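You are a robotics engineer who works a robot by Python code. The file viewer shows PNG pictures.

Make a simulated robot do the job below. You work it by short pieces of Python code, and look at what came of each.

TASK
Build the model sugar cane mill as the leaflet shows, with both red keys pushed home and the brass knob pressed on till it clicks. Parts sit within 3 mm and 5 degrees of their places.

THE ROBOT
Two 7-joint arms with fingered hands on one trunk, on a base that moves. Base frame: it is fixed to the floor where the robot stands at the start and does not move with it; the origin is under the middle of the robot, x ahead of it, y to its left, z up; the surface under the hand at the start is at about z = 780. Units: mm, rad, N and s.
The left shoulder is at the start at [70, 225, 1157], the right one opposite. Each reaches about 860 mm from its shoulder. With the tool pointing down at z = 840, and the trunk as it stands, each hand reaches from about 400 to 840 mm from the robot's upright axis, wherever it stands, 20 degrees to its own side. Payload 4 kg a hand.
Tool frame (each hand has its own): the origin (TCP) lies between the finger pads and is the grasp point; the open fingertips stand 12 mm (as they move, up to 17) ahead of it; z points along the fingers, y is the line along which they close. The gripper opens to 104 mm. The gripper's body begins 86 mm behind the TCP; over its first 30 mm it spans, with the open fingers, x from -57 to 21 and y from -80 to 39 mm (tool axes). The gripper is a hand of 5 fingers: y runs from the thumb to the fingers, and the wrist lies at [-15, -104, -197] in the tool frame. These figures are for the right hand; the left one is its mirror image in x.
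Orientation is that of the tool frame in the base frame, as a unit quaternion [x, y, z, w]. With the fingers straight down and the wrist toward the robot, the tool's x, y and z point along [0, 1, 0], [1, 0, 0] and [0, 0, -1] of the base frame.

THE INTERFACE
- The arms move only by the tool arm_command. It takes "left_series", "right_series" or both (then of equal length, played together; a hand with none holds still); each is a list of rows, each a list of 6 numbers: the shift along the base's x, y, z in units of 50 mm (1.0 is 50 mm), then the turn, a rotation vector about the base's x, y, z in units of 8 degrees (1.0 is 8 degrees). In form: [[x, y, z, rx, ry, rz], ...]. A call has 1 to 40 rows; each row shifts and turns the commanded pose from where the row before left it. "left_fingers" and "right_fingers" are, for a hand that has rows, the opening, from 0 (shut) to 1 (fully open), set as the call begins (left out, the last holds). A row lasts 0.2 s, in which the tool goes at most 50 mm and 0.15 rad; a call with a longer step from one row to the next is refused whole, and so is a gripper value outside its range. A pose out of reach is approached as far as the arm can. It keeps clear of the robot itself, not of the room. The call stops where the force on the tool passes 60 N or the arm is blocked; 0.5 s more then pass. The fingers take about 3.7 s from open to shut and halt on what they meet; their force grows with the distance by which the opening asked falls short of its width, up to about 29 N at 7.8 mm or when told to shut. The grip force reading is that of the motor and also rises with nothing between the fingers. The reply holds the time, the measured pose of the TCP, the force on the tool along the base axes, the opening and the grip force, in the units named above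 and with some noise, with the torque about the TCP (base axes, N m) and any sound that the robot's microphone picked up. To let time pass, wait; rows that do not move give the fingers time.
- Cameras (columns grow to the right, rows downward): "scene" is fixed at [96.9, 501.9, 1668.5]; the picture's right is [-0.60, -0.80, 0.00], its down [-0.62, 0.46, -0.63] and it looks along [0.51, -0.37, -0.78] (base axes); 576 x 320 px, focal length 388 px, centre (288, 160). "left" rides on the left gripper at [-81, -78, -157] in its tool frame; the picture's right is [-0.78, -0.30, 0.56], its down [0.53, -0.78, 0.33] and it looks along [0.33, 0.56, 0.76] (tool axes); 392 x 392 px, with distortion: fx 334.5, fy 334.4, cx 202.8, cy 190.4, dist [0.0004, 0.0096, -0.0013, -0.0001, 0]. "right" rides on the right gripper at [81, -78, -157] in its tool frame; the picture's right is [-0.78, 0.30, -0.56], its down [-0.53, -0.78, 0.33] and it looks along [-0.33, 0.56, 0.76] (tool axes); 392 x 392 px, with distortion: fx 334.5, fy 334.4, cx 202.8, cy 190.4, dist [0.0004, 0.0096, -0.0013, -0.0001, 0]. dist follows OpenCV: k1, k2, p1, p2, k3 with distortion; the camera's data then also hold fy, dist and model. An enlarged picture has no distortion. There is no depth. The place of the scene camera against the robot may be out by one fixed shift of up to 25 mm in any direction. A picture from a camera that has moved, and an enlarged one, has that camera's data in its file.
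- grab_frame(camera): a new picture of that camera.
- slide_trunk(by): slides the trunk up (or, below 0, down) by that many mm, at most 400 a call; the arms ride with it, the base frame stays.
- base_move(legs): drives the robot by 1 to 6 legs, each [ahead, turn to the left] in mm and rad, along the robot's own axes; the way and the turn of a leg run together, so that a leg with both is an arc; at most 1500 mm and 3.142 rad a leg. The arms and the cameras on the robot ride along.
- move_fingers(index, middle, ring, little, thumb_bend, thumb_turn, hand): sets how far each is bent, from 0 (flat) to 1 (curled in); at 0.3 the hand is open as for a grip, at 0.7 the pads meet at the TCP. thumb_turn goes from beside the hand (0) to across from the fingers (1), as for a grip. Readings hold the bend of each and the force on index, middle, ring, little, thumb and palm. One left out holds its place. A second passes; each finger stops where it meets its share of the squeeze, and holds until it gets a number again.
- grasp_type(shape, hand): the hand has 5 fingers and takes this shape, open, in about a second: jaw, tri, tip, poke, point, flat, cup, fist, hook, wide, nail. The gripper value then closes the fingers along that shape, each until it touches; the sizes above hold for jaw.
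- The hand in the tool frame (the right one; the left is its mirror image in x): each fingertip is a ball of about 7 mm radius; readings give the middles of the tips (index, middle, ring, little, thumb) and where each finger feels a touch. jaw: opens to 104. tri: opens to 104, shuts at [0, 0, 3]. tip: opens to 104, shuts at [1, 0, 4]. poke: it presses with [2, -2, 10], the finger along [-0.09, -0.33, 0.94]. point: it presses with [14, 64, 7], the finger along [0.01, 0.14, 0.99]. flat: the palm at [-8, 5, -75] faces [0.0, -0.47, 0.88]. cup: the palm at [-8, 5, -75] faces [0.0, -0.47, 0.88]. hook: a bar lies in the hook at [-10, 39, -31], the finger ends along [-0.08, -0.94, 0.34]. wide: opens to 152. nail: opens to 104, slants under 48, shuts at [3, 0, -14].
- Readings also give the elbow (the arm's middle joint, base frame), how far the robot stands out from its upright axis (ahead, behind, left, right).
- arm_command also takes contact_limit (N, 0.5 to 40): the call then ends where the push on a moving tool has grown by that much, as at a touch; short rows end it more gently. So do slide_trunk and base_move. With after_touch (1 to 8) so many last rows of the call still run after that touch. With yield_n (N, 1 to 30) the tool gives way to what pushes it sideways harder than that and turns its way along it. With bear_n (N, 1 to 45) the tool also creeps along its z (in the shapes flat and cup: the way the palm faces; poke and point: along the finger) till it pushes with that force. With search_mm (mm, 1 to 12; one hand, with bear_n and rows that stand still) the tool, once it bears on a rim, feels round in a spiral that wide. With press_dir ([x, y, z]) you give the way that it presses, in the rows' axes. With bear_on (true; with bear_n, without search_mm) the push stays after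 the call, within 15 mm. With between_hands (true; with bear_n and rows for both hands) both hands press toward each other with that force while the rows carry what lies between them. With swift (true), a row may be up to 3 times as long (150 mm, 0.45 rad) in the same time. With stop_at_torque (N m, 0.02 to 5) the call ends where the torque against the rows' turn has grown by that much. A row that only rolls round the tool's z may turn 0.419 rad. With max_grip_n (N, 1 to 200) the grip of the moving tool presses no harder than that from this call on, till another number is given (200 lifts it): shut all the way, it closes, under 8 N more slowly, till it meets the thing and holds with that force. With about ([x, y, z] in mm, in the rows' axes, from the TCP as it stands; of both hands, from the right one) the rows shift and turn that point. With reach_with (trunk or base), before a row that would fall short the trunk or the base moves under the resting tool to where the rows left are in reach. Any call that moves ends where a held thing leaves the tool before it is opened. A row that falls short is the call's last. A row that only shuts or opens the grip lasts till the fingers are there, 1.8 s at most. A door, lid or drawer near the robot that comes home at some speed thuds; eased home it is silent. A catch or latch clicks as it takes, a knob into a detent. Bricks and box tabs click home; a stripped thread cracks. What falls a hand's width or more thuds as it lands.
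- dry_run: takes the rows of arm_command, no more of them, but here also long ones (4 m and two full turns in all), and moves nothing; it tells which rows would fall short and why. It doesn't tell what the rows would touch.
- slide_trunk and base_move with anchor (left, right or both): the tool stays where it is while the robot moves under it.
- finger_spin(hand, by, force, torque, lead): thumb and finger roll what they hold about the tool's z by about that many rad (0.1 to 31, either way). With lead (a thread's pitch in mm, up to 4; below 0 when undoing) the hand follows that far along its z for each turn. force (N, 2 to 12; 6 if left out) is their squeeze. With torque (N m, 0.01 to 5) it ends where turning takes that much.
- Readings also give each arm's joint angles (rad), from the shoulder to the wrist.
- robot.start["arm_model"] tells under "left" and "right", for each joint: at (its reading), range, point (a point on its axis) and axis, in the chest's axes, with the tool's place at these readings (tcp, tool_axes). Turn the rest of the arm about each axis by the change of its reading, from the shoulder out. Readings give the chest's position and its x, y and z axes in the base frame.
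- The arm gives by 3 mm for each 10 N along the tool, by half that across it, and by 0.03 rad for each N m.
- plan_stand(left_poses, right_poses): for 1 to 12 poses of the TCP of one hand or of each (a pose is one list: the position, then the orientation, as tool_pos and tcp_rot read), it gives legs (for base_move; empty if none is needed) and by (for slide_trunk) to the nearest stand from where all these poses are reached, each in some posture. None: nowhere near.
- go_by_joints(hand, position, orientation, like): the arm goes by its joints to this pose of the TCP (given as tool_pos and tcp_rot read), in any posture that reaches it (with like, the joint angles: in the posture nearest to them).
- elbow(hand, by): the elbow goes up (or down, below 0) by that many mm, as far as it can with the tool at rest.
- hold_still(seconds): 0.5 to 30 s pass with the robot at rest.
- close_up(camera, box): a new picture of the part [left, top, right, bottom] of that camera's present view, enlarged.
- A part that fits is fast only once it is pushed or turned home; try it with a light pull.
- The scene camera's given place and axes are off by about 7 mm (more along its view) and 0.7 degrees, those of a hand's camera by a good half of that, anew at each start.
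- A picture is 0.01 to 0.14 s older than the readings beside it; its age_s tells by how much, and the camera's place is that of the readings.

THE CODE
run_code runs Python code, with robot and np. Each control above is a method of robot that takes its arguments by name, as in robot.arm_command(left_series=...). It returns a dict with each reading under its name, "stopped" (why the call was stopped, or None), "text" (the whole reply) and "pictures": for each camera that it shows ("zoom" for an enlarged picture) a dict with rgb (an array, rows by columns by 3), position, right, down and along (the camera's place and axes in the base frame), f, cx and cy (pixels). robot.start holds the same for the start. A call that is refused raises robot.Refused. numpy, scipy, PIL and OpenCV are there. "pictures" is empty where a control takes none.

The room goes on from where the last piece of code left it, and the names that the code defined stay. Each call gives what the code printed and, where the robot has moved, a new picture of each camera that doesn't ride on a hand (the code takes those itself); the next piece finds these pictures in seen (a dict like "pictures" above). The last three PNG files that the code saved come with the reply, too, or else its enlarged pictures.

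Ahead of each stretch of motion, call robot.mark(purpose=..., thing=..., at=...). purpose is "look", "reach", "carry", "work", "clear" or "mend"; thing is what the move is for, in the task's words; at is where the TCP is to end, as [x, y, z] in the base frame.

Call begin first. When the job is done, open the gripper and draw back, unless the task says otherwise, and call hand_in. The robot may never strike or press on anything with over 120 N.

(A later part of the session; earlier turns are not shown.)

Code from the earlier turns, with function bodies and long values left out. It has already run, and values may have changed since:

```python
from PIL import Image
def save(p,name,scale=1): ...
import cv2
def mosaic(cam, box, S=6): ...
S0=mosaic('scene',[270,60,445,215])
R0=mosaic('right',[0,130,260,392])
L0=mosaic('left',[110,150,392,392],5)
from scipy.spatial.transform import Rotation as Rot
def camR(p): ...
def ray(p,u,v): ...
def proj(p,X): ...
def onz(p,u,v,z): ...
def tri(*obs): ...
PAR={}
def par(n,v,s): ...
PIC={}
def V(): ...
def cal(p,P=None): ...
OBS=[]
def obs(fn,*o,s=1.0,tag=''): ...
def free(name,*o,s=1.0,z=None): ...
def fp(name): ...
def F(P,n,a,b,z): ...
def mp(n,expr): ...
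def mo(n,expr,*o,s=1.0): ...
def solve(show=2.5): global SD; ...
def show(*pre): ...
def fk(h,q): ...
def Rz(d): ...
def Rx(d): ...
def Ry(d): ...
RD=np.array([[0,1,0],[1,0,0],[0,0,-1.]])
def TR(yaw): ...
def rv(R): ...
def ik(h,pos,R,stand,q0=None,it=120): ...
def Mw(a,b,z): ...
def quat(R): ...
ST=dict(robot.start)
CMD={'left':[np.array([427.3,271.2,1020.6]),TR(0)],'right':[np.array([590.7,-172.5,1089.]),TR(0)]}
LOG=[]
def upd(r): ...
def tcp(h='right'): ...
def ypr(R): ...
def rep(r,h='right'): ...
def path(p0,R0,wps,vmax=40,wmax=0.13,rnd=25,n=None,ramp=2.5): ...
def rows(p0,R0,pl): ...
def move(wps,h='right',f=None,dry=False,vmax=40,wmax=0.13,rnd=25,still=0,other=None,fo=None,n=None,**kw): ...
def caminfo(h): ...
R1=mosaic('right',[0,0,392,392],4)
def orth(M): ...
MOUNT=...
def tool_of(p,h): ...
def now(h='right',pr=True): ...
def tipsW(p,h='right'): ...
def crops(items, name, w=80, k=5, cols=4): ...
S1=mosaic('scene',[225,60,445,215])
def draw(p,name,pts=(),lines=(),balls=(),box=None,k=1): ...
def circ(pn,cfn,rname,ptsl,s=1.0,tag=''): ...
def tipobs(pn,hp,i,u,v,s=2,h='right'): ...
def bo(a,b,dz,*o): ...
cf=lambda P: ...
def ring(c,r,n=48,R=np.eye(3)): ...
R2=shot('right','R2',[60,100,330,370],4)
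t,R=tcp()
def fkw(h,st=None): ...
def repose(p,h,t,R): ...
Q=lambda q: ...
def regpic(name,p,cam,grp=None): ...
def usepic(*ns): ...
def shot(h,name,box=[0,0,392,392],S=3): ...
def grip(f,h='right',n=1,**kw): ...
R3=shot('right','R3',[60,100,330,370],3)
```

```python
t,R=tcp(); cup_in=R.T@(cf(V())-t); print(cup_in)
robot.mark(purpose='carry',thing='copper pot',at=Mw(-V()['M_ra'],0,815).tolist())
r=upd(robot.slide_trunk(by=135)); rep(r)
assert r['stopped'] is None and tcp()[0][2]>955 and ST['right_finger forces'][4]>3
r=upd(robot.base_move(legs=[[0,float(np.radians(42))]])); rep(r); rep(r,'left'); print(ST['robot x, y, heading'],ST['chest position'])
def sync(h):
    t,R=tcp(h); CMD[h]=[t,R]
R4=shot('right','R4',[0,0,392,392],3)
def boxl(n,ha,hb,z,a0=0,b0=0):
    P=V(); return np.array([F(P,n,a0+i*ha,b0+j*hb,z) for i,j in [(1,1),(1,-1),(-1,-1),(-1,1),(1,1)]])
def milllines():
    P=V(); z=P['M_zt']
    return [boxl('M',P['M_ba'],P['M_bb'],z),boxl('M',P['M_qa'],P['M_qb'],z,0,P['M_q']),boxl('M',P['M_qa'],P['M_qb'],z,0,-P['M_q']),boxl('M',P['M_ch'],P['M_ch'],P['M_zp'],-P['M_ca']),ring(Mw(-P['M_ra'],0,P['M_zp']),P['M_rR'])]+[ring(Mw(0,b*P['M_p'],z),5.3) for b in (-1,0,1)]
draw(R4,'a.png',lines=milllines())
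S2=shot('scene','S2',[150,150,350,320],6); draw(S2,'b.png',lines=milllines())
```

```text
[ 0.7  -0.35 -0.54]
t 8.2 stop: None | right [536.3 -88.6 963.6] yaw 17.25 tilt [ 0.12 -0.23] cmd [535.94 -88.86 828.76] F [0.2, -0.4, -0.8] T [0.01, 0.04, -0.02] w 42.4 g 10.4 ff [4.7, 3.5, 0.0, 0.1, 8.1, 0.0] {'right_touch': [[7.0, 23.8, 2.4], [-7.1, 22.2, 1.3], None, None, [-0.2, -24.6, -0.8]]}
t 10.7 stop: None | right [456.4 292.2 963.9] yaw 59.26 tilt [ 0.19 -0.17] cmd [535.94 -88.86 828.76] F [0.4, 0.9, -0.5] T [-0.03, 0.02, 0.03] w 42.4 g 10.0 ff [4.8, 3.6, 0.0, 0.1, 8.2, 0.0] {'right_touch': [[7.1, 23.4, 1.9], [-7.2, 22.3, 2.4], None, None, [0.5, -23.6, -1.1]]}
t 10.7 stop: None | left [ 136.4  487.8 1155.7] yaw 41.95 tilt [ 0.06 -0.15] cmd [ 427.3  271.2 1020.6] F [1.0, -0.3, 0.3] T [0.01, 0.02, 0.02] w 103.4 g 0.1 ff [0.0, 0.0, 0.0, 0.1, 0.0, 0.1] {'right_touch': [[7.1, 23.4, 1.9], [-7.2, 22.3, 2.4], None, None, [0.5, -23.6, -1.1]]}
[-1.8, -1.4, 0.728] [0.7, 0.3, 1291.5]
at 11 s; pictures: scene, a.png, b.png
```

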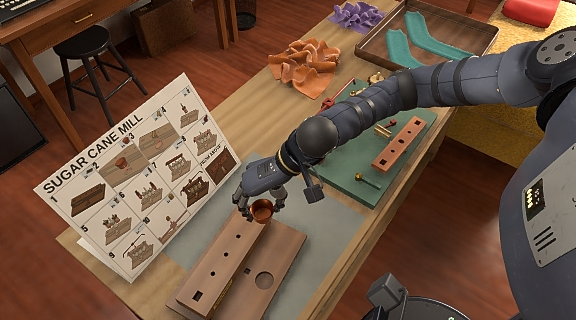

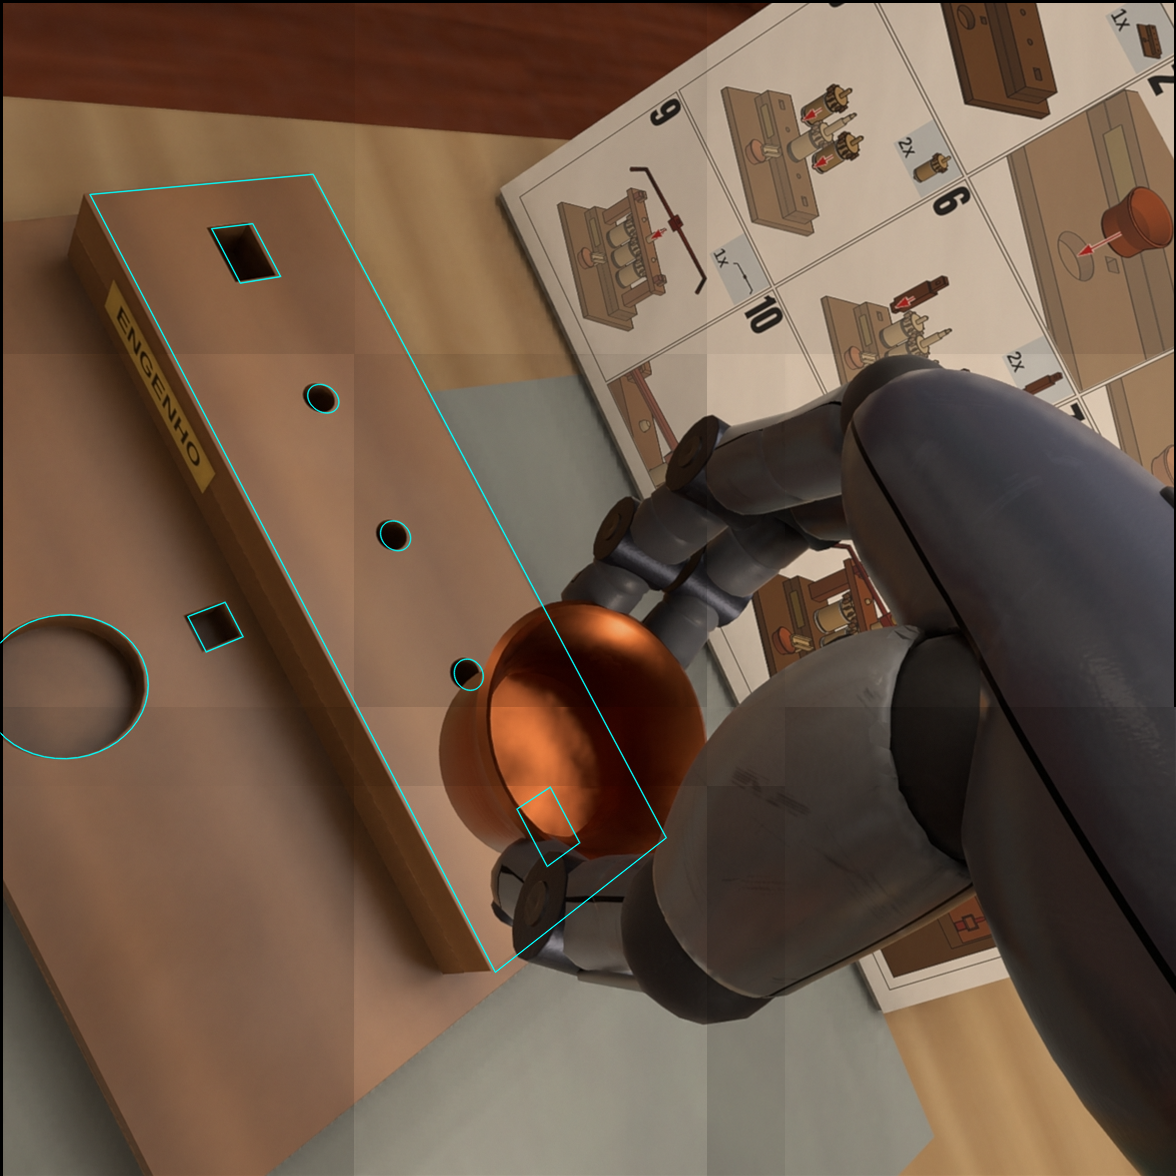

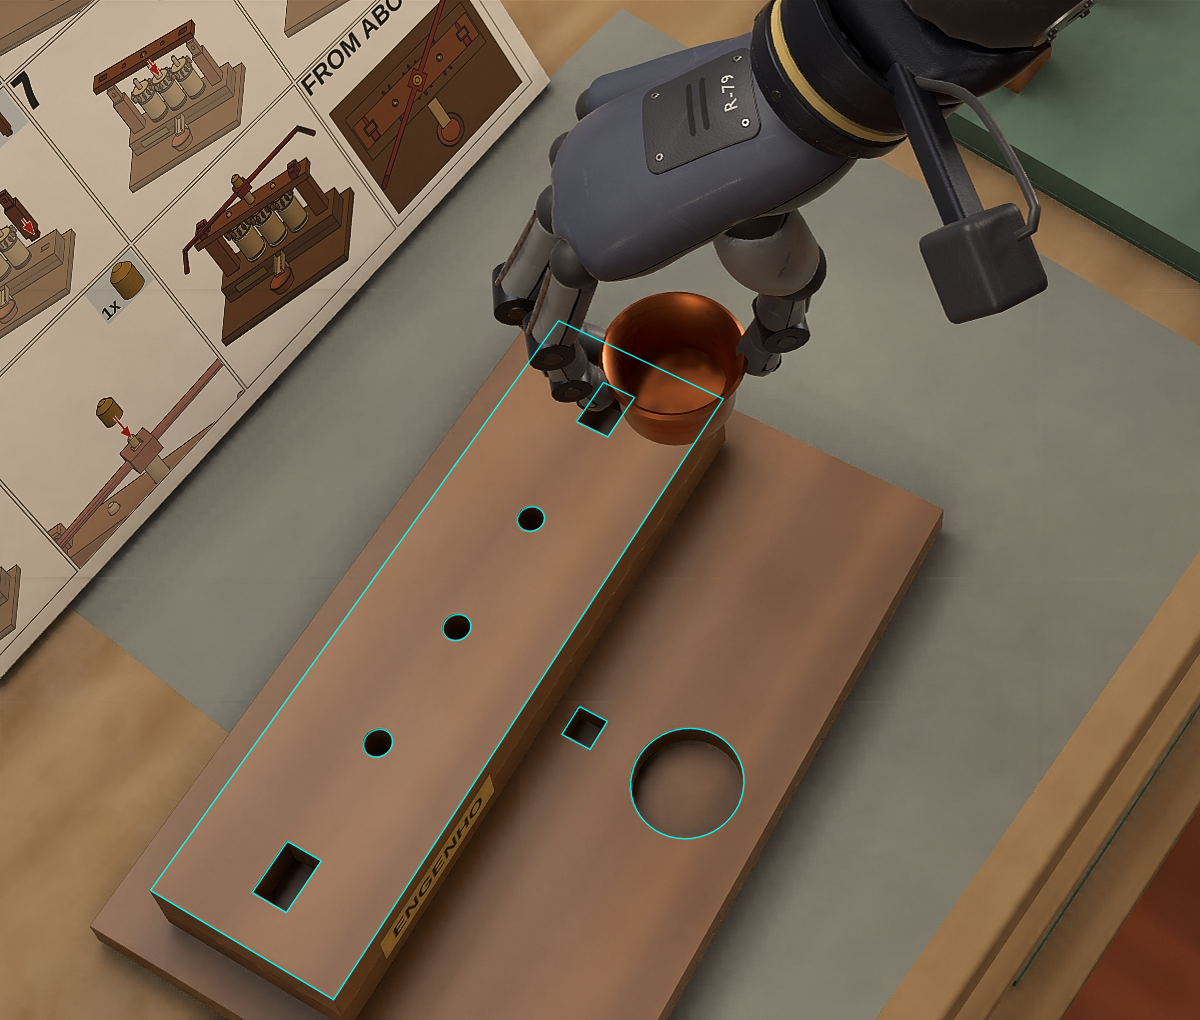

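```python
from scipy.spatial import ConvexHull
from scipy.ndimage import map_coordinates, gaussian_filter
# primitives: ('hex',8x3 verts) ; ('fru',z0,r0,z1,r1) ; ('loop',pts)
def hexa(ha,hb,z0,z1,ha1=None,hb1=None,a0=0,b0=0):
    ha1=ha if ha1 is None else ha1; hb1=hb if hb1 is None else hb1; sg=[(1,1),(1,-1),(-1,-1),(-1,1)]
    return ('hex',np.array([[a0+i*ha,b0+j*hb,z0] for i,j in sg]+[[a0+i*ha1,b0+j*hb1,z1] for i,j in sg],float))
def rect(ha,hb,z,a0=0,b0=0): return ('loop',np.array([[a0+i*ha,b0+j*hb,z] for i,j in [(1,1),(1,-1),(-1,-1),(-1,1)]],float))
HE=np.array([(0,1),(1,2),(2,3),(3,0),(4,5),(5,6),(6,7),(7,4),(0,4),(1,5),(2,6),(3,7)])
def seg(A,B,n):
    t=(0.1+0.8*(np.arange(n)+0.5)/n)[None,:,None]; A=np.atleast_2d(A)[:,None];B=np.atleast_2d(B)[:,None]
    return (A+(B-A)*t).reshape(-1,3),((B-A)+0*t).reshape(-1,3)
AN=np.linspace(0,2*np.pi,40,endpoint=False); CS=np.stack([np.cos(AN),np.sin(AN),0*AN],1); CT=np.stack([-np.sin(AN),np.cos(AN),0*AN],1)
def samp(prims,t,R,cam):
    c=R.T@(cam-t); X=[];T=[]
    for p in prims:
        if p[0]=='hex': a,b=seg(p[1][HE[:,0]],p[1][HE[:,1]],8)
        elif p[0]=='loop': a,b=seg(p[1],np.roll(p[1],-1,0),6)
        elif p[0]=='ring': a,b=np.array(p[1])+CS[::2]*p[2],CT[::2]
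        else:
            z0,r0,z1,r1=p[1:5]; k=(r1-r0)/(z1-z0); d=np.hypot(*c[:2]); ph=np.arctan2(c[1],c[0]); da=np.arccos(np.clip((r0+k*(c[2]-z0))/d,-1,1))
            U=np.array([[np.cos(ph+s*da),np.sin(ph+s*da),0] for s in (1,-1)])
            a,b=seg(U*r0+[0,0,z0],U*r1+[0,0,z1],p[6] if len(p)>6 else 10); fl=p[5] if len(p)>5 else 3
            if fl&1: a=np.vstack([a,CS*r0+[0,0,z0]]);b=np.vstack([b,CT])
            if fl&2: a=np.vstack([a,CS*r1+[0,0,z1]]);b=np.vstack([b,CT])
        X.append(a);T.append(b)
    T=np.vstack(T); return np.vstack(X)@R.T+t,(T/np.maximum(1e-9,np.linalg.norm(T,axis=1))[:,None])@R.T
def visible(X,cam,bodies):
    ok=np.ones(len(X),bool)
    for prims,t,R in bodies:
        x=(X-t)@R; c=R.T@(cam-t)
        for p in prims:
            if p[0]=='hex': v=p[1]
            elif p[0]=='fru': v=np.vstack([CS*p[2]+[0,0,p[1]],CS*p[4]+[0,0,p[3]]])
            else: continue
            E=ConvexHull(v).equations; a=E[:,:3]@c+E[:,3]+0.12; b=x@E[:,:3].T+E[:,3]+0.12
            with np.errstate(all='ignore'): s=a/(a-b)
            lo=np.where(b<a,s,-1).max(1); hi=np.where(b>a,s,2).min(1)
            ok&=~(np.maximum(lo,0)<np.minimum(hi,1))
    return ok
def warm(c): return (c[...,0]>1.3*c[...,2]+4)&(c[...,0]>c[...,1]*1.05)
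def edges(p,uv,nm,w,thr=2.0,col=warm):
    if 'sm' not in p: p['sm']=gaussian_filter(p['rgb'].astype(np.float32),(0.8,0.8,0))
    d=np.arange(-w-3,w+3.01,0.5); tg=np.stack([-nm[:,1],nm[:,0]],1)
    G=uv[:,None,None]+nm[:,None,None]*d[None,:,None,None]+tg[:,None,None]*np.array([-2,0,2.])[None,None,:,None]
    pr=np.stack([map_coordinates(p['sm'][...,k],[G[...,1],G[...,0]],order=1,mode='nearest').mean(2) for k in range(3)],-1)
    g=np.linalg.norm(np.gradient(np.sqrt(pr+4)*20,0.5,axis=1),axis=2)
    pk=(g>=np.roll(g,1,1))&(g>=np.roll(g,-1,1))&(np.abs(d)<=w)
    if col is not None: c=col(pr); pk&=(np.roll(c,5,1)|np.roll(c,-5,1))
    sc=np.where(pk&(g>thr),np.sqrt(g)*np.exp(-0.5*(d/(0.8*w))**2),0); i=sc.argmax(1); n=np.arange(len(i)); ok=sc[n,i]>0; i=np.clip(i,1,len(d)-2)
    a,b,c=g[n,i-1],g[n,i],g[n,i+1]; off=d[i]+0.5*np.clip(0.5*(a-c)/np.minimum(a-2*b+c,-1e-6),-1,1)
    return uv+nm*off[:,None],ok
def inmask(p,uv):
    H,W=p['rgb'].shape[:2]; ok=(uv[:,0]>8)&(uv[:,0]<W-8)&(uv[:,1]>8)&(uv[:,1]<H-8)
    for poly in p.get('hide',[]):
        ok&=np.array([cv2.pointPolygonTest(np.float32(poly),(float(u),float(v)),False)<0 for u,v in uv])
    return ok
def fit(pics,fn,x0,sig,ws=(14,8,5,3,3),occ=None,camfn=None,prior=None,col=warm,pr=True):
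    x=np.array(x0,float); x0=np.array(x0 if prior is None else prior,float); sig=np.array(sig,float); cams=[p.get('fix') or cal(p) for p in pics]
    def pp(x,j):
        q=cams[j] if camfn is None else camfn(x,cams[j]); B=fn(x,pics[j]); S=[samp(*b,q['position']) for b in B]
        X=np.vstack([s[0] for s in S]); return proj(q,X),X,np.vstack([s[1] for s in S]),q,B
    for w in ws:
        A=[];b=[];cnt=[]
        for j,p in enumerate(pics):
            uv,X,T,q,B=pp(x,j); tg=proj(q,X+T*0.1)-uv; ln=np.linalg.norm(tg,axis=1); tg/=np.maximum(ln,1e-9)[:,None]; nm=np.stack([-tg[:,1],tg[:,0]],1)
            vis=visible(X,q['position'],list(B)+(occ(p) if occ else []))&inmask(p,uv)&(ln>1e-6)
            e,ok=edges(p,uv[vis],nm[vis],w*(0.5 if p['cam']=='scene' and w>4 else 1),col=col); I=np.where(vis)[0][ok]; e=e[ok]
            J=np.stack([((pp(x+np.eye(len(x))[k]*1e-3,j)[0][I]-uv[I])*nm[I]).sum(1)/1e-3 for k in range(len(x))],1)
            A.append(J);b.append(((e-uv[I])*nm[I]).sum(1));cnt.append(len(I)); p['dbg']=(uv[vis],e)
        A=np.vstack(A);b=np.concatenate(b);dx=np.zeros(len(x))
        for it in range(12):
            rr=b-A@dx; wt=1/(1+(rr/max(0.8,w/4*0.85**it))**2)/2.0**2
            Hh=(A.T*wt)@A+np.diag(1/sig**2); dx=np.linalg.solve(Hh,(A.T*wt)@b+(x0-x)/sig**2)
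        x=x+dx
    if pr: print('fit',x,'sd',np.sqrt(np.diag(np.linalg.inv(Hh))),'n',cnt,'med %.2f'%np.median(np.abs(b-A@dx)))
    return x
def view(items,name,H=620):
    # items: (pic,bodies or None,box or None)
    ims=[]
    for p,B,box in items:
        q=p.get('fix') or cal(p); uv=np.zeros((0,2))
        if B:
            X=np.vstack([samp(*b,q['position'])[0] for b in B]); uv=proj(q,X[visible(X,q['position'],B)])
        if box is None:
            Hh,Ww=p['rgb'].shape[:2]
            box=[0,0,Ww,Hh] if not B else [max(0,uv[:,0].min()-40),max(0,uv[:,1].min()-40),min(Ww,uv[:,0].max()+40),min(Hh,uv[:,1].max()+40)]
        box=[int(b) for b in box]; k=H/(box[3]-box[1]); print('view',box,'k %.3f'%k,'x0',sum(i.shape[1] for i in ims))
        im=cv2.warpAffine(p['rgb'],np.array([[k,0,-box[0]*k],[0,k,-box[1]*k]],float),(int((box[2]-box[0])*k),H),flags=cv2.INTER_CUBIC)
        im=(255*(im/255.)**0.75).astype(np.uint8)
        for u in (uv-box[:2])*k: cv2.circle(im,(int(u[0]*16),int(u[1]*16)),16,(0,255,255),-1,cv2.LINE_AA,4)
        ims.append(im)
    Image.fromarray(np.hstack(ims)).save(name)
def E(x): return Rot.from_rotvec(np.radians(x)).as_matrix()
def held(x,tR,nom):
    # x: shift (hand's fwd,left,up) and turn (deg) about the TCP; nom=(t,R) of the part in the upright hand frame
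    t,R=tR; Hh=R@RD.T; D=E(x[3:6]); return t+Hh@(D@nom[0]+x[:3]),Hh@D@nom[1]
def nominal(t_p,R_p,tR=None):
    t,R=tR or tcp(); Hh=R@RD.T; return Hh.T@(np.array(t_p)-t),Hh.T@R_p
usepic('R4')
mo('M','0,M_p,M_zt',('R4',319.5,398));mo('M','0,0,M_zt',('R4',392,535));mo('M','-M_ba,M_bb,M_zt',('R4',86,193));mo('M','-M_ba,-M_bb,M_zt',('R4',492,970));mo('M','-M_ba,-M_bb,M_zp',('R4',443,974))
mo('M','-M_qa,M_q+M_qb,M_zt',('R4',207,227));mo('M','-M_qa,M_q-M_qb,M_zt',('R4',236,281));mo('M','-M_ca-M_ch,M_ch,M_zp',('R4',184,615))
mo('M','-M_pf,-M_pb,M_zp',('S2',943,510))
solve(6);show('M_','right','gR4')
def basebody():
    P=V(); zt,zp=P['M_zt'],P['M_zp']
    pr=[hexa(P['M_ba'],P['M_bb'],zp,zt),hexa((P['M_pa']+P['M_pf'])/2,P['M_pb'],781,zp,a0=(P['M_pa']-P['M_pf'])/2),rect(P['M_qa'],P['M_qb'],zt,0,P['M_q']),rect(P['M_qa'],P['M_qb'],zt,0,-P['M_q']),rect(P['M_ch'],P['M_ch'],zp,-P['M_ca']),('ring',[-P['M_ra'],0,zp],P['M_rR'])]+[('ring',[0,b*P['M_p'],zt],5.3) for b in (-1,0,1)]
    return pr,np.array([P['M_x'],P['M_y'],0]),Rz(P['M_a'])
cupnom=nominal([V()['C_x'],V()['C_y'],V()['T_z']],np.eye(3),R3['tcpR'])
def cupm(r0,r1,h): return [('fru',0,r0,13,r0,1),('fru',13,r0,h-1.2,r1,2)]
cupfn=lambda x,p:[(cupm(*x[6:9]),)+held(x,p['tcpR'],cupnom)]
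R4['hide']=[[(480,850),(520,825),(600,845),(660,790),(720,720),(720,1000),(480,1000)]]
xc=fit([R4,S2],cupfn,[0,0,0,0,0,0,20.5,26,28],[2,2,2,4,4,.01,1,1,1.5])
view([(R4,cupfn(xc,R4),None),(S2,cupfn(xc,S2),None)],'a.png')
```

```text
rms 1.1
 out S0 PA:P_ha,P_hb,T_z [-6.35 -0.25]
 out S0 PA:P_ta,P_tb,P_zt [ 6.15 -1.73]
right_t0=1.16±0.5, right_r0=1.70±2.0, right_t1=4.22±0.5, right_r1=-2.36±1.8, right_t2=-1.59±1.0, right_r2=-4.54±1.6, M_x=478.10±1.1, M_y=386.82±0.9, M_a=25.05±0.1, M_zt=831.81±1.6, M_zp=797.20±1.8, M_p=52.16±0.2, M_q=108.39±0.4, M_qa=7.48±0.1, M_qb=10.41±0.1, M_ba=39.79±0.2, M_bb=135.36±0.5, M_pa=65.24±0.4, M_pf=135.07±0.7, M_pb=150.33±0.6, M_ca=54.21±0.3, M_ch=6.41±0.1, M_ra=100.35±0.4, M_rR=21.64±0.2, M_rz=786.75±2.3, gR4_t0=0.18±0.5, gR4_r0=-0.31±1.6, gR4_t1=-0.01±0.5, gR4_r1=0.88±1.7, gR4_t2=0.00±0.6, gR4_r2=0.72±1.5
fit [ 0.06 -1.2   2.39  2.69 -1.12  0.   20.41 26.78 27.24] sd [0.15 0.26 0.66 0.7  0.45 0.01 0.31 0.19 0.63] n [54, 76] med 0.57
view [399, 559, 746, 922] k 1.708 x0 0
view [558, 252, 791, 485] k 2.661 x0 592
at 11 s; pictures: a.png
```

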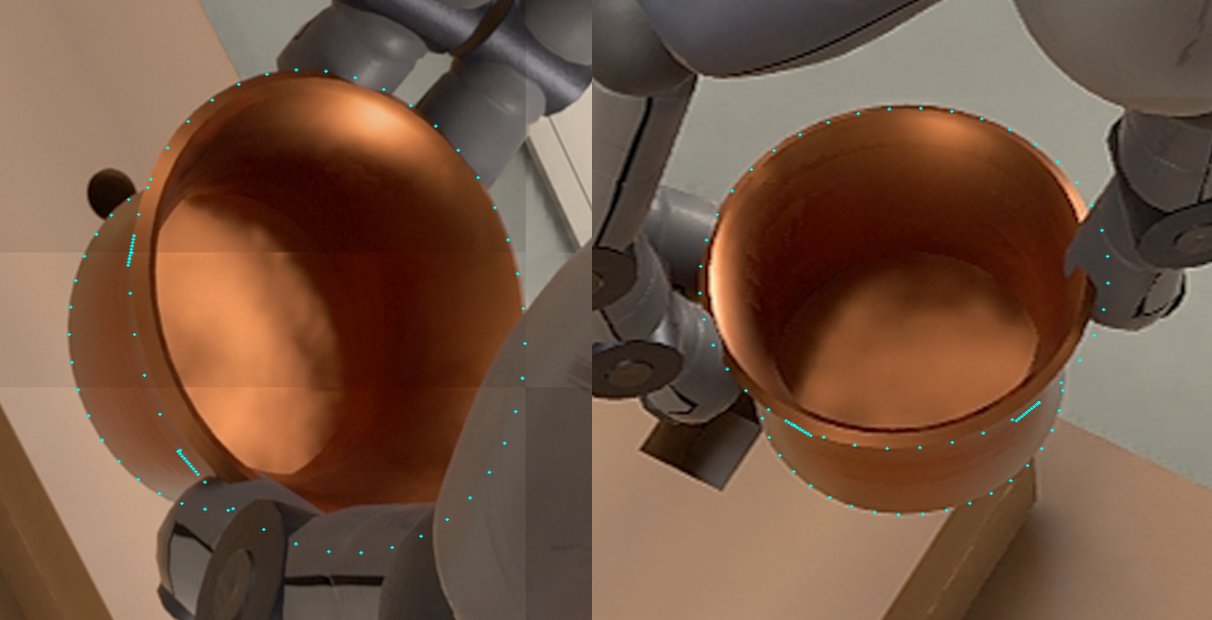

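```python
CMD['right']=[tcp()[0]+[0.8,-0.7,0.4],TR(59)]; CMD['left']=[tcp('left')[0],TR(41.8)]
tgt=Mw(-V()['M_ra'],0,V()['M_zp'])
off=held(xc,tcp(),cupnom)[0]-tcp()[0]; print(off)
g=tgt+[0,0,6]-off
r=move([(g+[0,0,45],None),(g,None)],vmax=32,still=1)
R5=shot('right','R5',[40,80,300,340],4); S3=shot('scene','S3',[190,220,310,320],6)
R5['hide']=[(np.array(R4['hide'][0])/3-[40,80])*4]
def regcam(p,extra=None,ws=(10,6,4,3)):
    p.pop('fix',None)
    def camfn(x,q):
        q=dict(q);R=camR(q); q['position']=q['position']+R@x[:3]; q['right'],q['down'],q['along']=(R@E(x[3:6])).T; return q
    bb=basebody(); x=fit([p],lambda x,p:[bb],np.zeros(6),[1,1,1,.12,.12,.12],ws=ws,camfn=camfn,occ=(lambda p:extra) if extra else None)
    p['fix']=camfn(x,cal(p))
view([(R5,cupfn(xc,R5)+[basebody()],[0,0,1040,1040]),(S3,cupfn(xc,S3)+[basebody()],[200,150,650,600])],'a.png',H=760)
```

```text
[ -0.5    0.52 -24.9 ]
t 12.8 stop: None | right [387.6 343.3 826.2] yaw 59.26 tilt [ 0.05 -0.25] cmd [387.69 343.82 828.1 ] F [-0.2, -0.2, -0.7] T [-0.01, -0.01, 0.04] w 42.4 g 9.7 ff [4.8, 3.6, 0.0, 0.0, 8.1, 0.1] {'right_touch': [[7.2, 24.2, 2.1], [-7.3, 23.1, 1.7], None, None, [0.5, -23.6, -1.7]], "right joints allow a turn about the tool's z of": [1.222, -2.443]}
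view [0, 0, 1040, 1040] k 0.731 x0 0
view [200, 150, 650, 600] k 1.689 x0 760
at 13 s; pictures: scene, a.png
```

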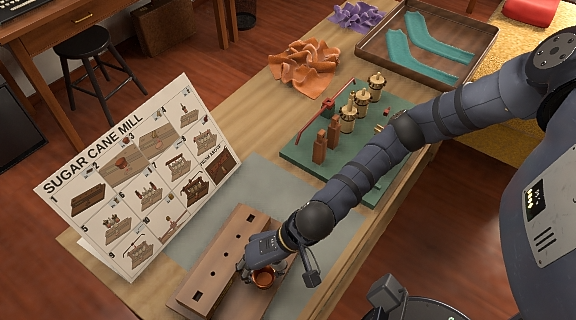

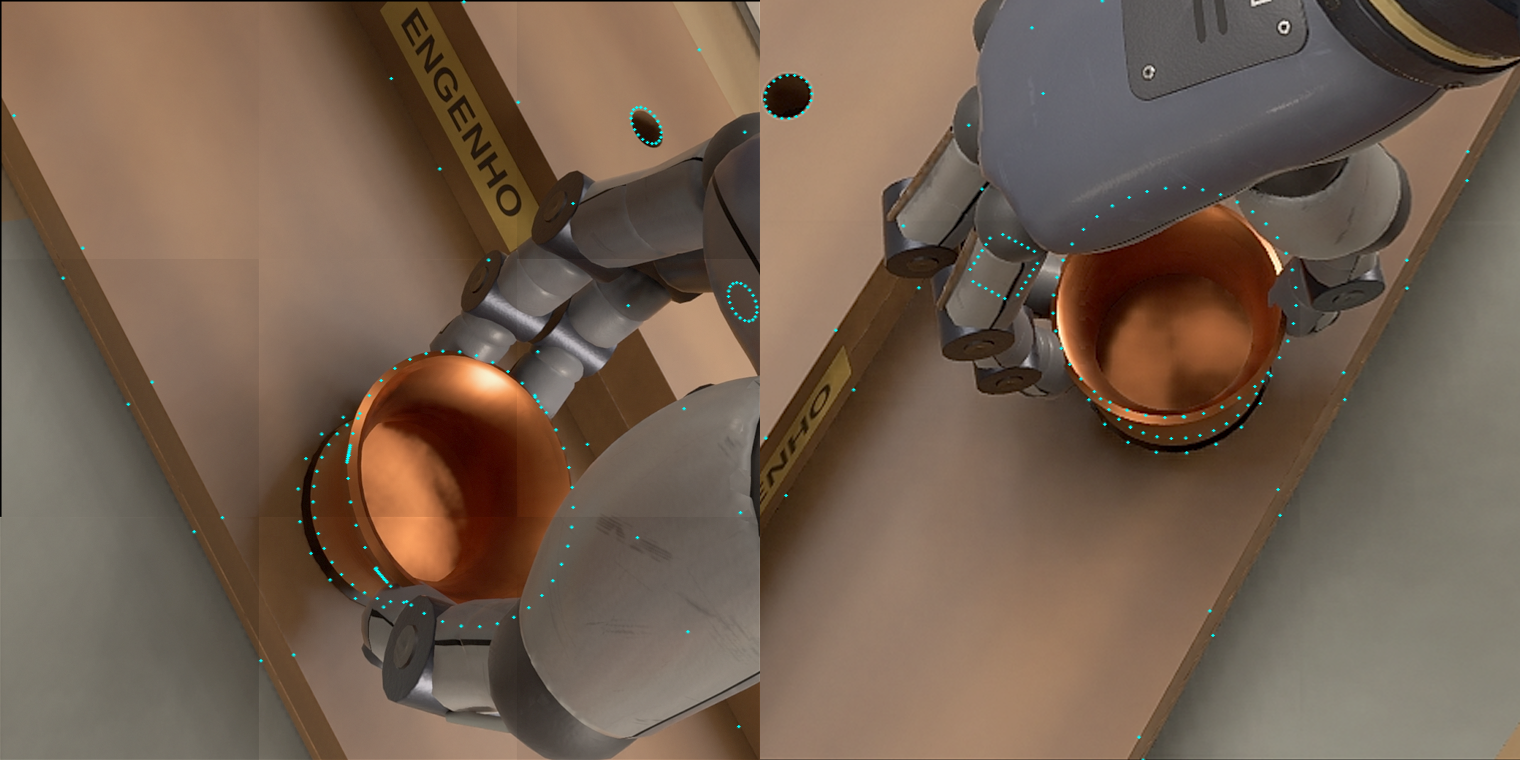

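```python
def push(d,h='right',step=3,limit=4,**kw):
    d=np.array(d,float); n=max(1,int(np.ceil(np.linalg.norm(d)/step))); e=CMD[h][0]-tcp(h)[0]
    r=upd(robot.arm_command(**{h+'_series':[[float(x) for x in d/n/50]+[0,0,0]]*n},contact_limit=limit,**kw))
    CMD[h][0]=CMD[h][0]+d if r['stopped'] is None else tcp(h)[0]+e
    rep(r,h); return r
r=push([0.2,0,-17],limit=4)
```

```text
t 14.5 stop: None | right [388.1 343.1 811.1] yaw 59.26 tilt [ 0.19 -0.17] cmd [387.89 343.82 811.1 ] F [0.8, -0.5, -0.6] T [0.02, -0.06, 0.02] w 42.0 g 10.6 ff [4.5, 3.6, 0.0, 0.0, 7.9, 0.0] {'right_touch': [[7.2, 24.3, 1.8], [-7.2, 23.2, 1.5], None, None, [0.4, -23.9, -1.1]], "right joints allow a turn about the tool's z of": [1.222, -2.269]}
at 14 s; pictures: scene
```

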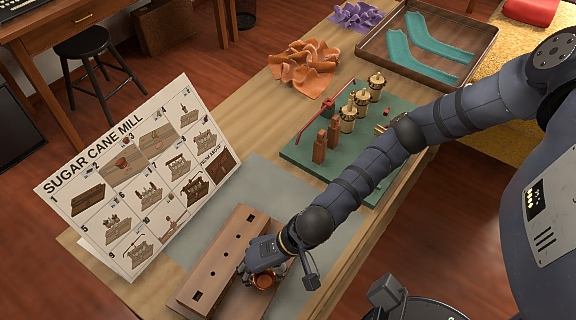

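```python
r=push([0,0,-3],step=1,limit=2.5)
R6=shot('right','R6',[40,80,300,340],4); S4=shot('scene','S4',[190,220,310,320],6)
view([(R6,cupfn(xc,R6)+[basebody()],[200,300,940,1040]),(S4,cupfn(xc,S4)+[basebody()],[200,150,650,600])],'a.png',H=600)
```

```text
t 15.8 stop: stopped in row 3 (right hand): the force on the tool changed by as much as was asked; the commanded pose now lies on the row's line, as far along as the tool got | right [386.5 344.2 810.1] yaw 59.26 tilt [ 0.19 -0.17] cmd [386.29 344.92 810.1 ] F [-0.5, -1.0, -0.4] T [-0.01, -0.02, -0.02] w 41.0 g 9.6 ff [4.3, 3.5, 0.1, 0.0, 7.9, 0.0] {'right_touch': [[7.7, 22.8, 2.2], [-6.4, 22.0, 2.4], None, None, [0.3, -24.0, 0.1]], "right joints allow a turn about the tool's z of": [1.222, -2.269], 'stopped in row 3 (right hand)': "the force on the tool changed by as much as was asked; the commanded pose now lies on the row's line, as far along as the tool got"}
view [200, 300, 940, 1040] k 0.811 x0 0
view [200, 150, 650, 600] k 1.333 x0 600
at 16 s; pictures: scene, a.png
```

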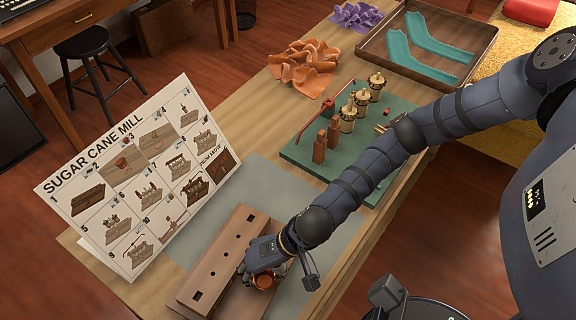

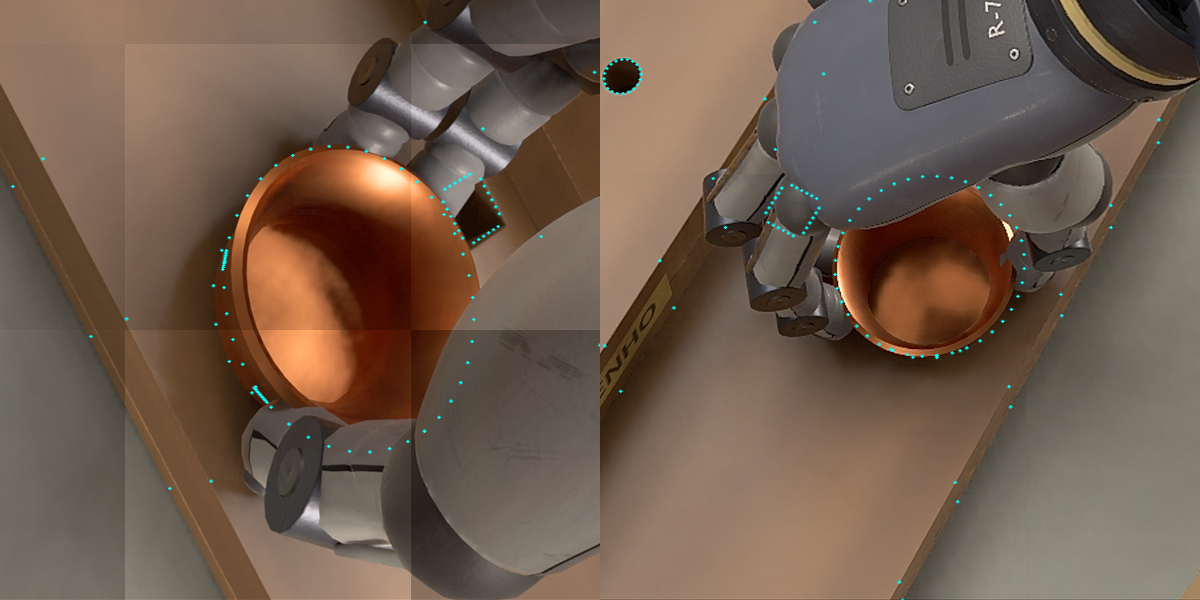

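```python
def handmask(p):
    poly=np.array([(560,590),(590,535),(620,492),(665,470),(700,410),(835,395),(880,352),(940,358),(1080,420),(1180,485),(1180,1180),(1130,1180),(1010,1030),(970,900),(780,1005),(700,1030),(630,995),(510,960),(485,900),(500,845),(650,845),(700,740),(700,660),(640,640)])/3
    return (poly-p['box'][:2])*p['S']
def regt(p):
    def camfn(x,q):
        q=dict(q);R=camR(q); q['position']=q['position']+x[:3]; q['right'],q['down'],q['along']=(E(x[3:6])@R).T; return q
    bb=basebody(); return fit([p],lambda x,p:[bb],np.zeros(6),[2,2,2,.03,.03,.03],ws=(12,8,5,3),camfn=camfn,occ=lambda p:cupfn(xc,p))
for p in (R4,R5,R6):
    p['hide']=[handmask(p)]; x=regt(p); print(' tool-based',p['position'],'own',p['orig']['position'],'own-tool',p['orig']['position']-p['position'],'true',p['position']+x[:3])
for l in LOG[3:]: print(fkw('right',l)[0],l['right_tool_pos'],fkw('right',l)[0]-l['right_tool_pos'],l['chest position'],l['right_joint angles'],l['right_elbow'])
```

```text
fit [ 0.31  0.08 -0.12 -0.    0.   -0.01] sd [0.2  0.21 0.26 0.03 0.03 0.03] n [177] med 0.39
 tool-based [ 346.44  266.04 1120.49] own [ 345.8  265.7 1118.1] own-tool [-0.64 -0.34 -2.39] true [ 346.75  266.12 1120.36]
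fit [-0.33  0.87  0.27  0.    0.   -0.  ] sd [0.19 0.19 0.25 0.03 0.03 0.03] n [42] med 0.35
 tool-based [277.42 317.53 982.7 ] own [277.8 317.8 980.9] own-tool [ 0.38  0.27 -1.8 ] true [277.1  318.4  982.97]
fit [ 0.1   0.71 -0.16  0.    0.   -0.  ] sd [0.17 0.2  0.22 0.03 0.03 0.03] n [45] med 0.40
 tool-based [276.54 318.04 966.69] own [276.8 318.6 966.6] own-tool [ 0.26  0.56 -0.09] true [276.65 318.75 966.53]
[535.48 -87.83 829.79] [535.8, -87.7, 828.4] [-0.32 -0.13  1.39] [0.2, 0.3, 1157.4] [0.724, 0.546, -0.932, 1.911, 0.501, -1.37, 0.709] [269.9, -383.1, 946.5]
[536.48 -88.22 963.81] [536.3, -88.6, 963.6] [0.18 0.38 0.21] [0.7, 0.5, 1291.5] [0.733, 0.553, -0.944, 1.911, 0.504, -1.363, 0.717] [270.6, -387.2, 1082.7]
[458.04 292.04 964.07] [456.4, 292.2, 963.9] [ 1.64 -0.16  0.17] [0.7, 0.3, 1291.5] [0.733, 0.553, -0.944, 1.913, 0.504, -1.367, 0.717] [458.8, -103.0, 1081.9]
[386.62 342.06 825.77] [387.6, 343.3, 826.2] [-0.98 -1.24 -0.43] [-0.8, -0.3, 1291.8] [0.586, 0.316, -1.119, 1.593, 0.192, -1.133, 0.838] [398.8, -61.1, 1032.1]
[386.06 343.   811.55] [388.1, 343.1, 811.1] [-2.04 -0.1   0.45] [-0.7, -0.4, 1291.8] [0.571, 0.305, -1.124, 1.553, 0.171, -1.093, 0.841] [387.8, -60.5, 1026.2]
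[387.13 342.96 809.86] [386.5, 344.2, 810.1] [ 0.63 -1.24 -0.24] [-0.8, -0.5, 1291.8] [0.571, 0.304, -1.124, 1.546, 0.171, -1.089, 0.84] [387.8, -60.5, 1026.2]
at 16 s; pictures: none, as the robot has not moved
```

```python
def chutem(a1,a0,hw,zt,sl,hh,tw=3.0,tf=3.0,hp=5.6,zb=-12):
    # origin: peg axis at tray level; trough top zt over the peg axis, slope sl deg
    Rr=Ry(-sl); T=lambda h:('hex',h[1]@Rr.T+[0,0,zt]); am=(a1+a0)/2; ha=(a1-a0)/2
    return [T(hexa(ha,tw/2,-hh,0,a0=am,b0=hw-tw/2)),T(hexa(ha,tw/2,-hh,0,a0=am,b0=-hw+tw/2)),T(hexa(ha,hw-tw,-hh,-hh+tf,a0=am)),hexa(hp,hp,zb,zt-hh)]
print([fp(k) for k in ['chA','chB','chC','chD']],onz(cal(S0),647,458,801))
Tz=V()['T_z']
chfn=lambda x,p:[(chutem(*x[3:11],zb=0),np.array([x[0],x[1],Tz]),Rz(x[2]))]
R1['hide']=[[(600,1200),(860,1160),(950,950),(1200,820),(1560,820),(1560,1560),(1300,1200),(1030,1360),(950,1402),(860,1378),(820,1402),(660,1372)]]
R2['hide']=[[(380,820),(600,790),(760,520),(1000,430),(1080,430),(1080,795),(790,965),(710,1005),(430,970)]]
x=[555,-180,16.9,9,-41,10,31,10,10,3,3]
x=fit([R0,R1,R2,S0],chfn,x,[3,3,1,3,3,1,3,3,2,.5,1],ws=(16,12,8,5,3,3)); xch=x
view([(p,chfn(x,p),None) for p in (R0,R2,S0)],'a.png',H=520)
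```

```text
[array([ 560.65, -168.48,  833.31]), array([ 567.84, -190.38,  830.19]), array([ 522.26, -204.84,  821.64]), array([ 516.2 , -186.  ,  820.67])] [ 547.71 -178.41  801.  ]
fit [ 555.59 -182.64   18.21    8.79  -39.79   10.47   28.26    7.84   11.55    3.13    2.92] sd [0.22 0.14 0.19 0.24 0.24 0.13 0.19 0.43 0.29 0.16 0.38] n [120, 103, 50, 206] med 0.70
view [248, 1064, 519, 1443] k 1.372 x0 0
view [804, 787, 1080, 1080] k 1.775 x0 371
view [580, 344, 771, 514] k 3.059 x0 860
at 16 s; pictures: a.png
```

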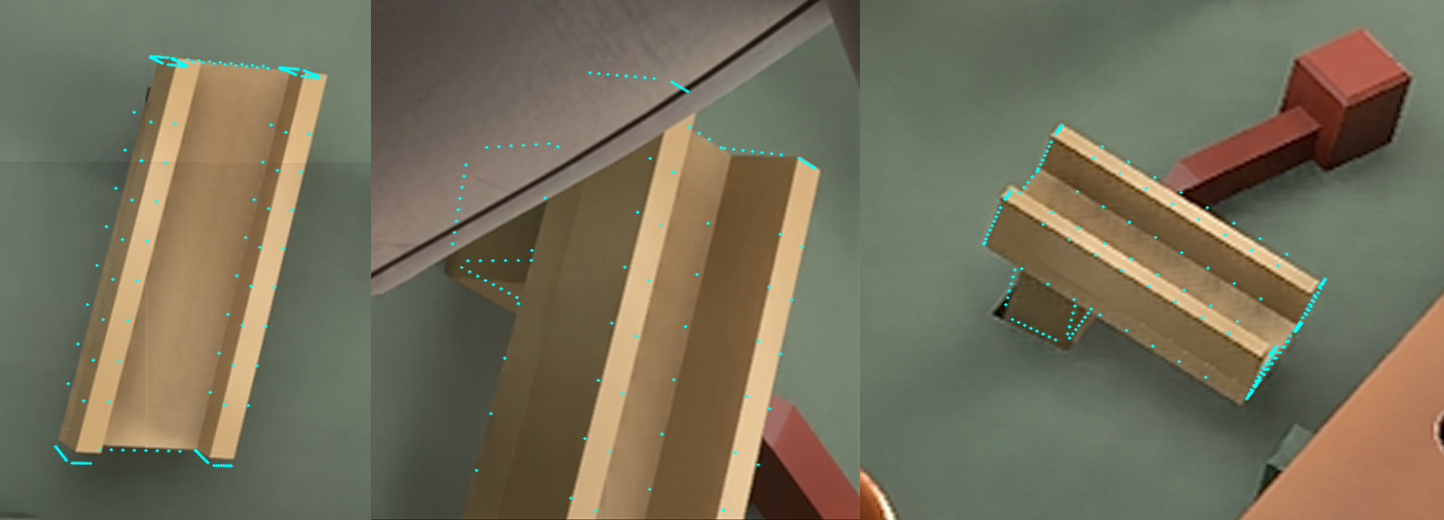

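```python
def ontool(p,u,v,tR,x):
    o,d=ray(cal(p),u,v); t,R=tR; o=R.T@(o-t); d=R.T@d; return o+d*(x-o[0])/d[0]
tR1=tool_of(R1,'right')
for n,u,v,x in [('ringPIP',866,213,-18),('ringDIP',922,237,-18),('idxPIP',776,241,19),('idxDIP',769,283,17),('idxMCP',832,175,12),('thIP',985,358,9),('thMCP',998,290,0)]: print(n,ontool(S1,u,v,tR1,x))
gch=np.array([xch[0],xch[1],Tz+26.5])+Rz(17)@[-8,0,0]; print(gch)
p0=CMD['right'][0]
wp=[(p0+[0,0,70],None),([430,200,960],TR(70)),([510,-120,975],TR(102)),(gch+Rz(17)@[-10,0,110],TR(107))]
move(wp,dry=True)
```

```text
ringPIP [-18.    24.08 -39.16]
ringDIP [-18.    -1.83 -39.84]
idxPIP [ 19.    45.73 -39.31]
idxDIP [ 17.    46.28 -13.76]
idxMCP [ 12.    30.23 -77.84]
thIP [  9.   -48.78 -19.59]
thMCP [  0.   -43.58 -47.56]
[ 547.94 -184.98  827.55]
19 rows: every row is in reach
right
at 16 s; pictures: scene
```

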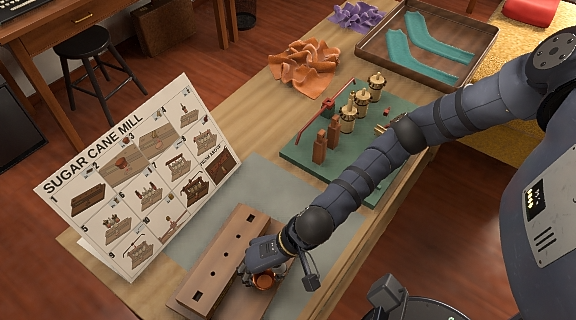

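```python
robot.mark(purpose='clear',thing='copper pot',at=(p0+[0,0,70]).tolist())
grip(0.57)
robot.mark(purpose='reach',thing='chute',at=gch.tolist())
r=move(wp,vmax=45)
R7=shot('right','R7',[0,0,392,392],4); S5=shot('scene','S5',[190,220,310,320],6)
view([(R7,chfn(xch,R7),[0,0,1568,1568])],'a.png',H=1568)
cupW=[(cupm(20.4,26.3,28),Mw(-V()['M_ra'],0,786.5),np.eye(3))]
view([(S5,cupW+[basebody()],[200,150,650,600])],'b.png',H=450)
```

```text
t 17.2 stop: None | right [385.6 344.  808.6] yaw 59.26 tilt [ 0.19 -0.17] cmd [386.29 344.92 810.1 ] F [0.1, 0.0, 0.4] T [0.03, 0.01, -0.02] w 58.4 g 0.1 ff [0.0, 0.2, 0.1, 0.1, 0.1, 0.0] {'left_mean force': [-0.11, -0.06, -0.28], 'right_mean force': [0.07, -0.22, 0.13], "right joints allow a turn about the tool's z of": [1.222, -2.269]}
tips [[8.1, 35.6, 4.6], [-9.3, 36.4, 3.4], [0.3, -38.2, 2.7]]
t 21.3 stop: None | right [ 539.9 -188.9  938.7] yaw 107.02 tilt [0.11 0.02] cmd [ 538.38 -187.9   937.55] F [0.3, -0.2, 0.1] T [0.02, 0.02, 0.02] w 58.5 g 0.1 ff [0.0, 0.0, 0.1, 0.0, 0.0, 0.0] {"right joints allow a turn about the tool's z of": [1.571, -2.269]}
view [0, 0, 1568, 1568] k 1.000 x0 0
view [200, 150, 650, 600] k 1.000 x0 0
at 21 s; pictures: scene, a.png, b.png
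```

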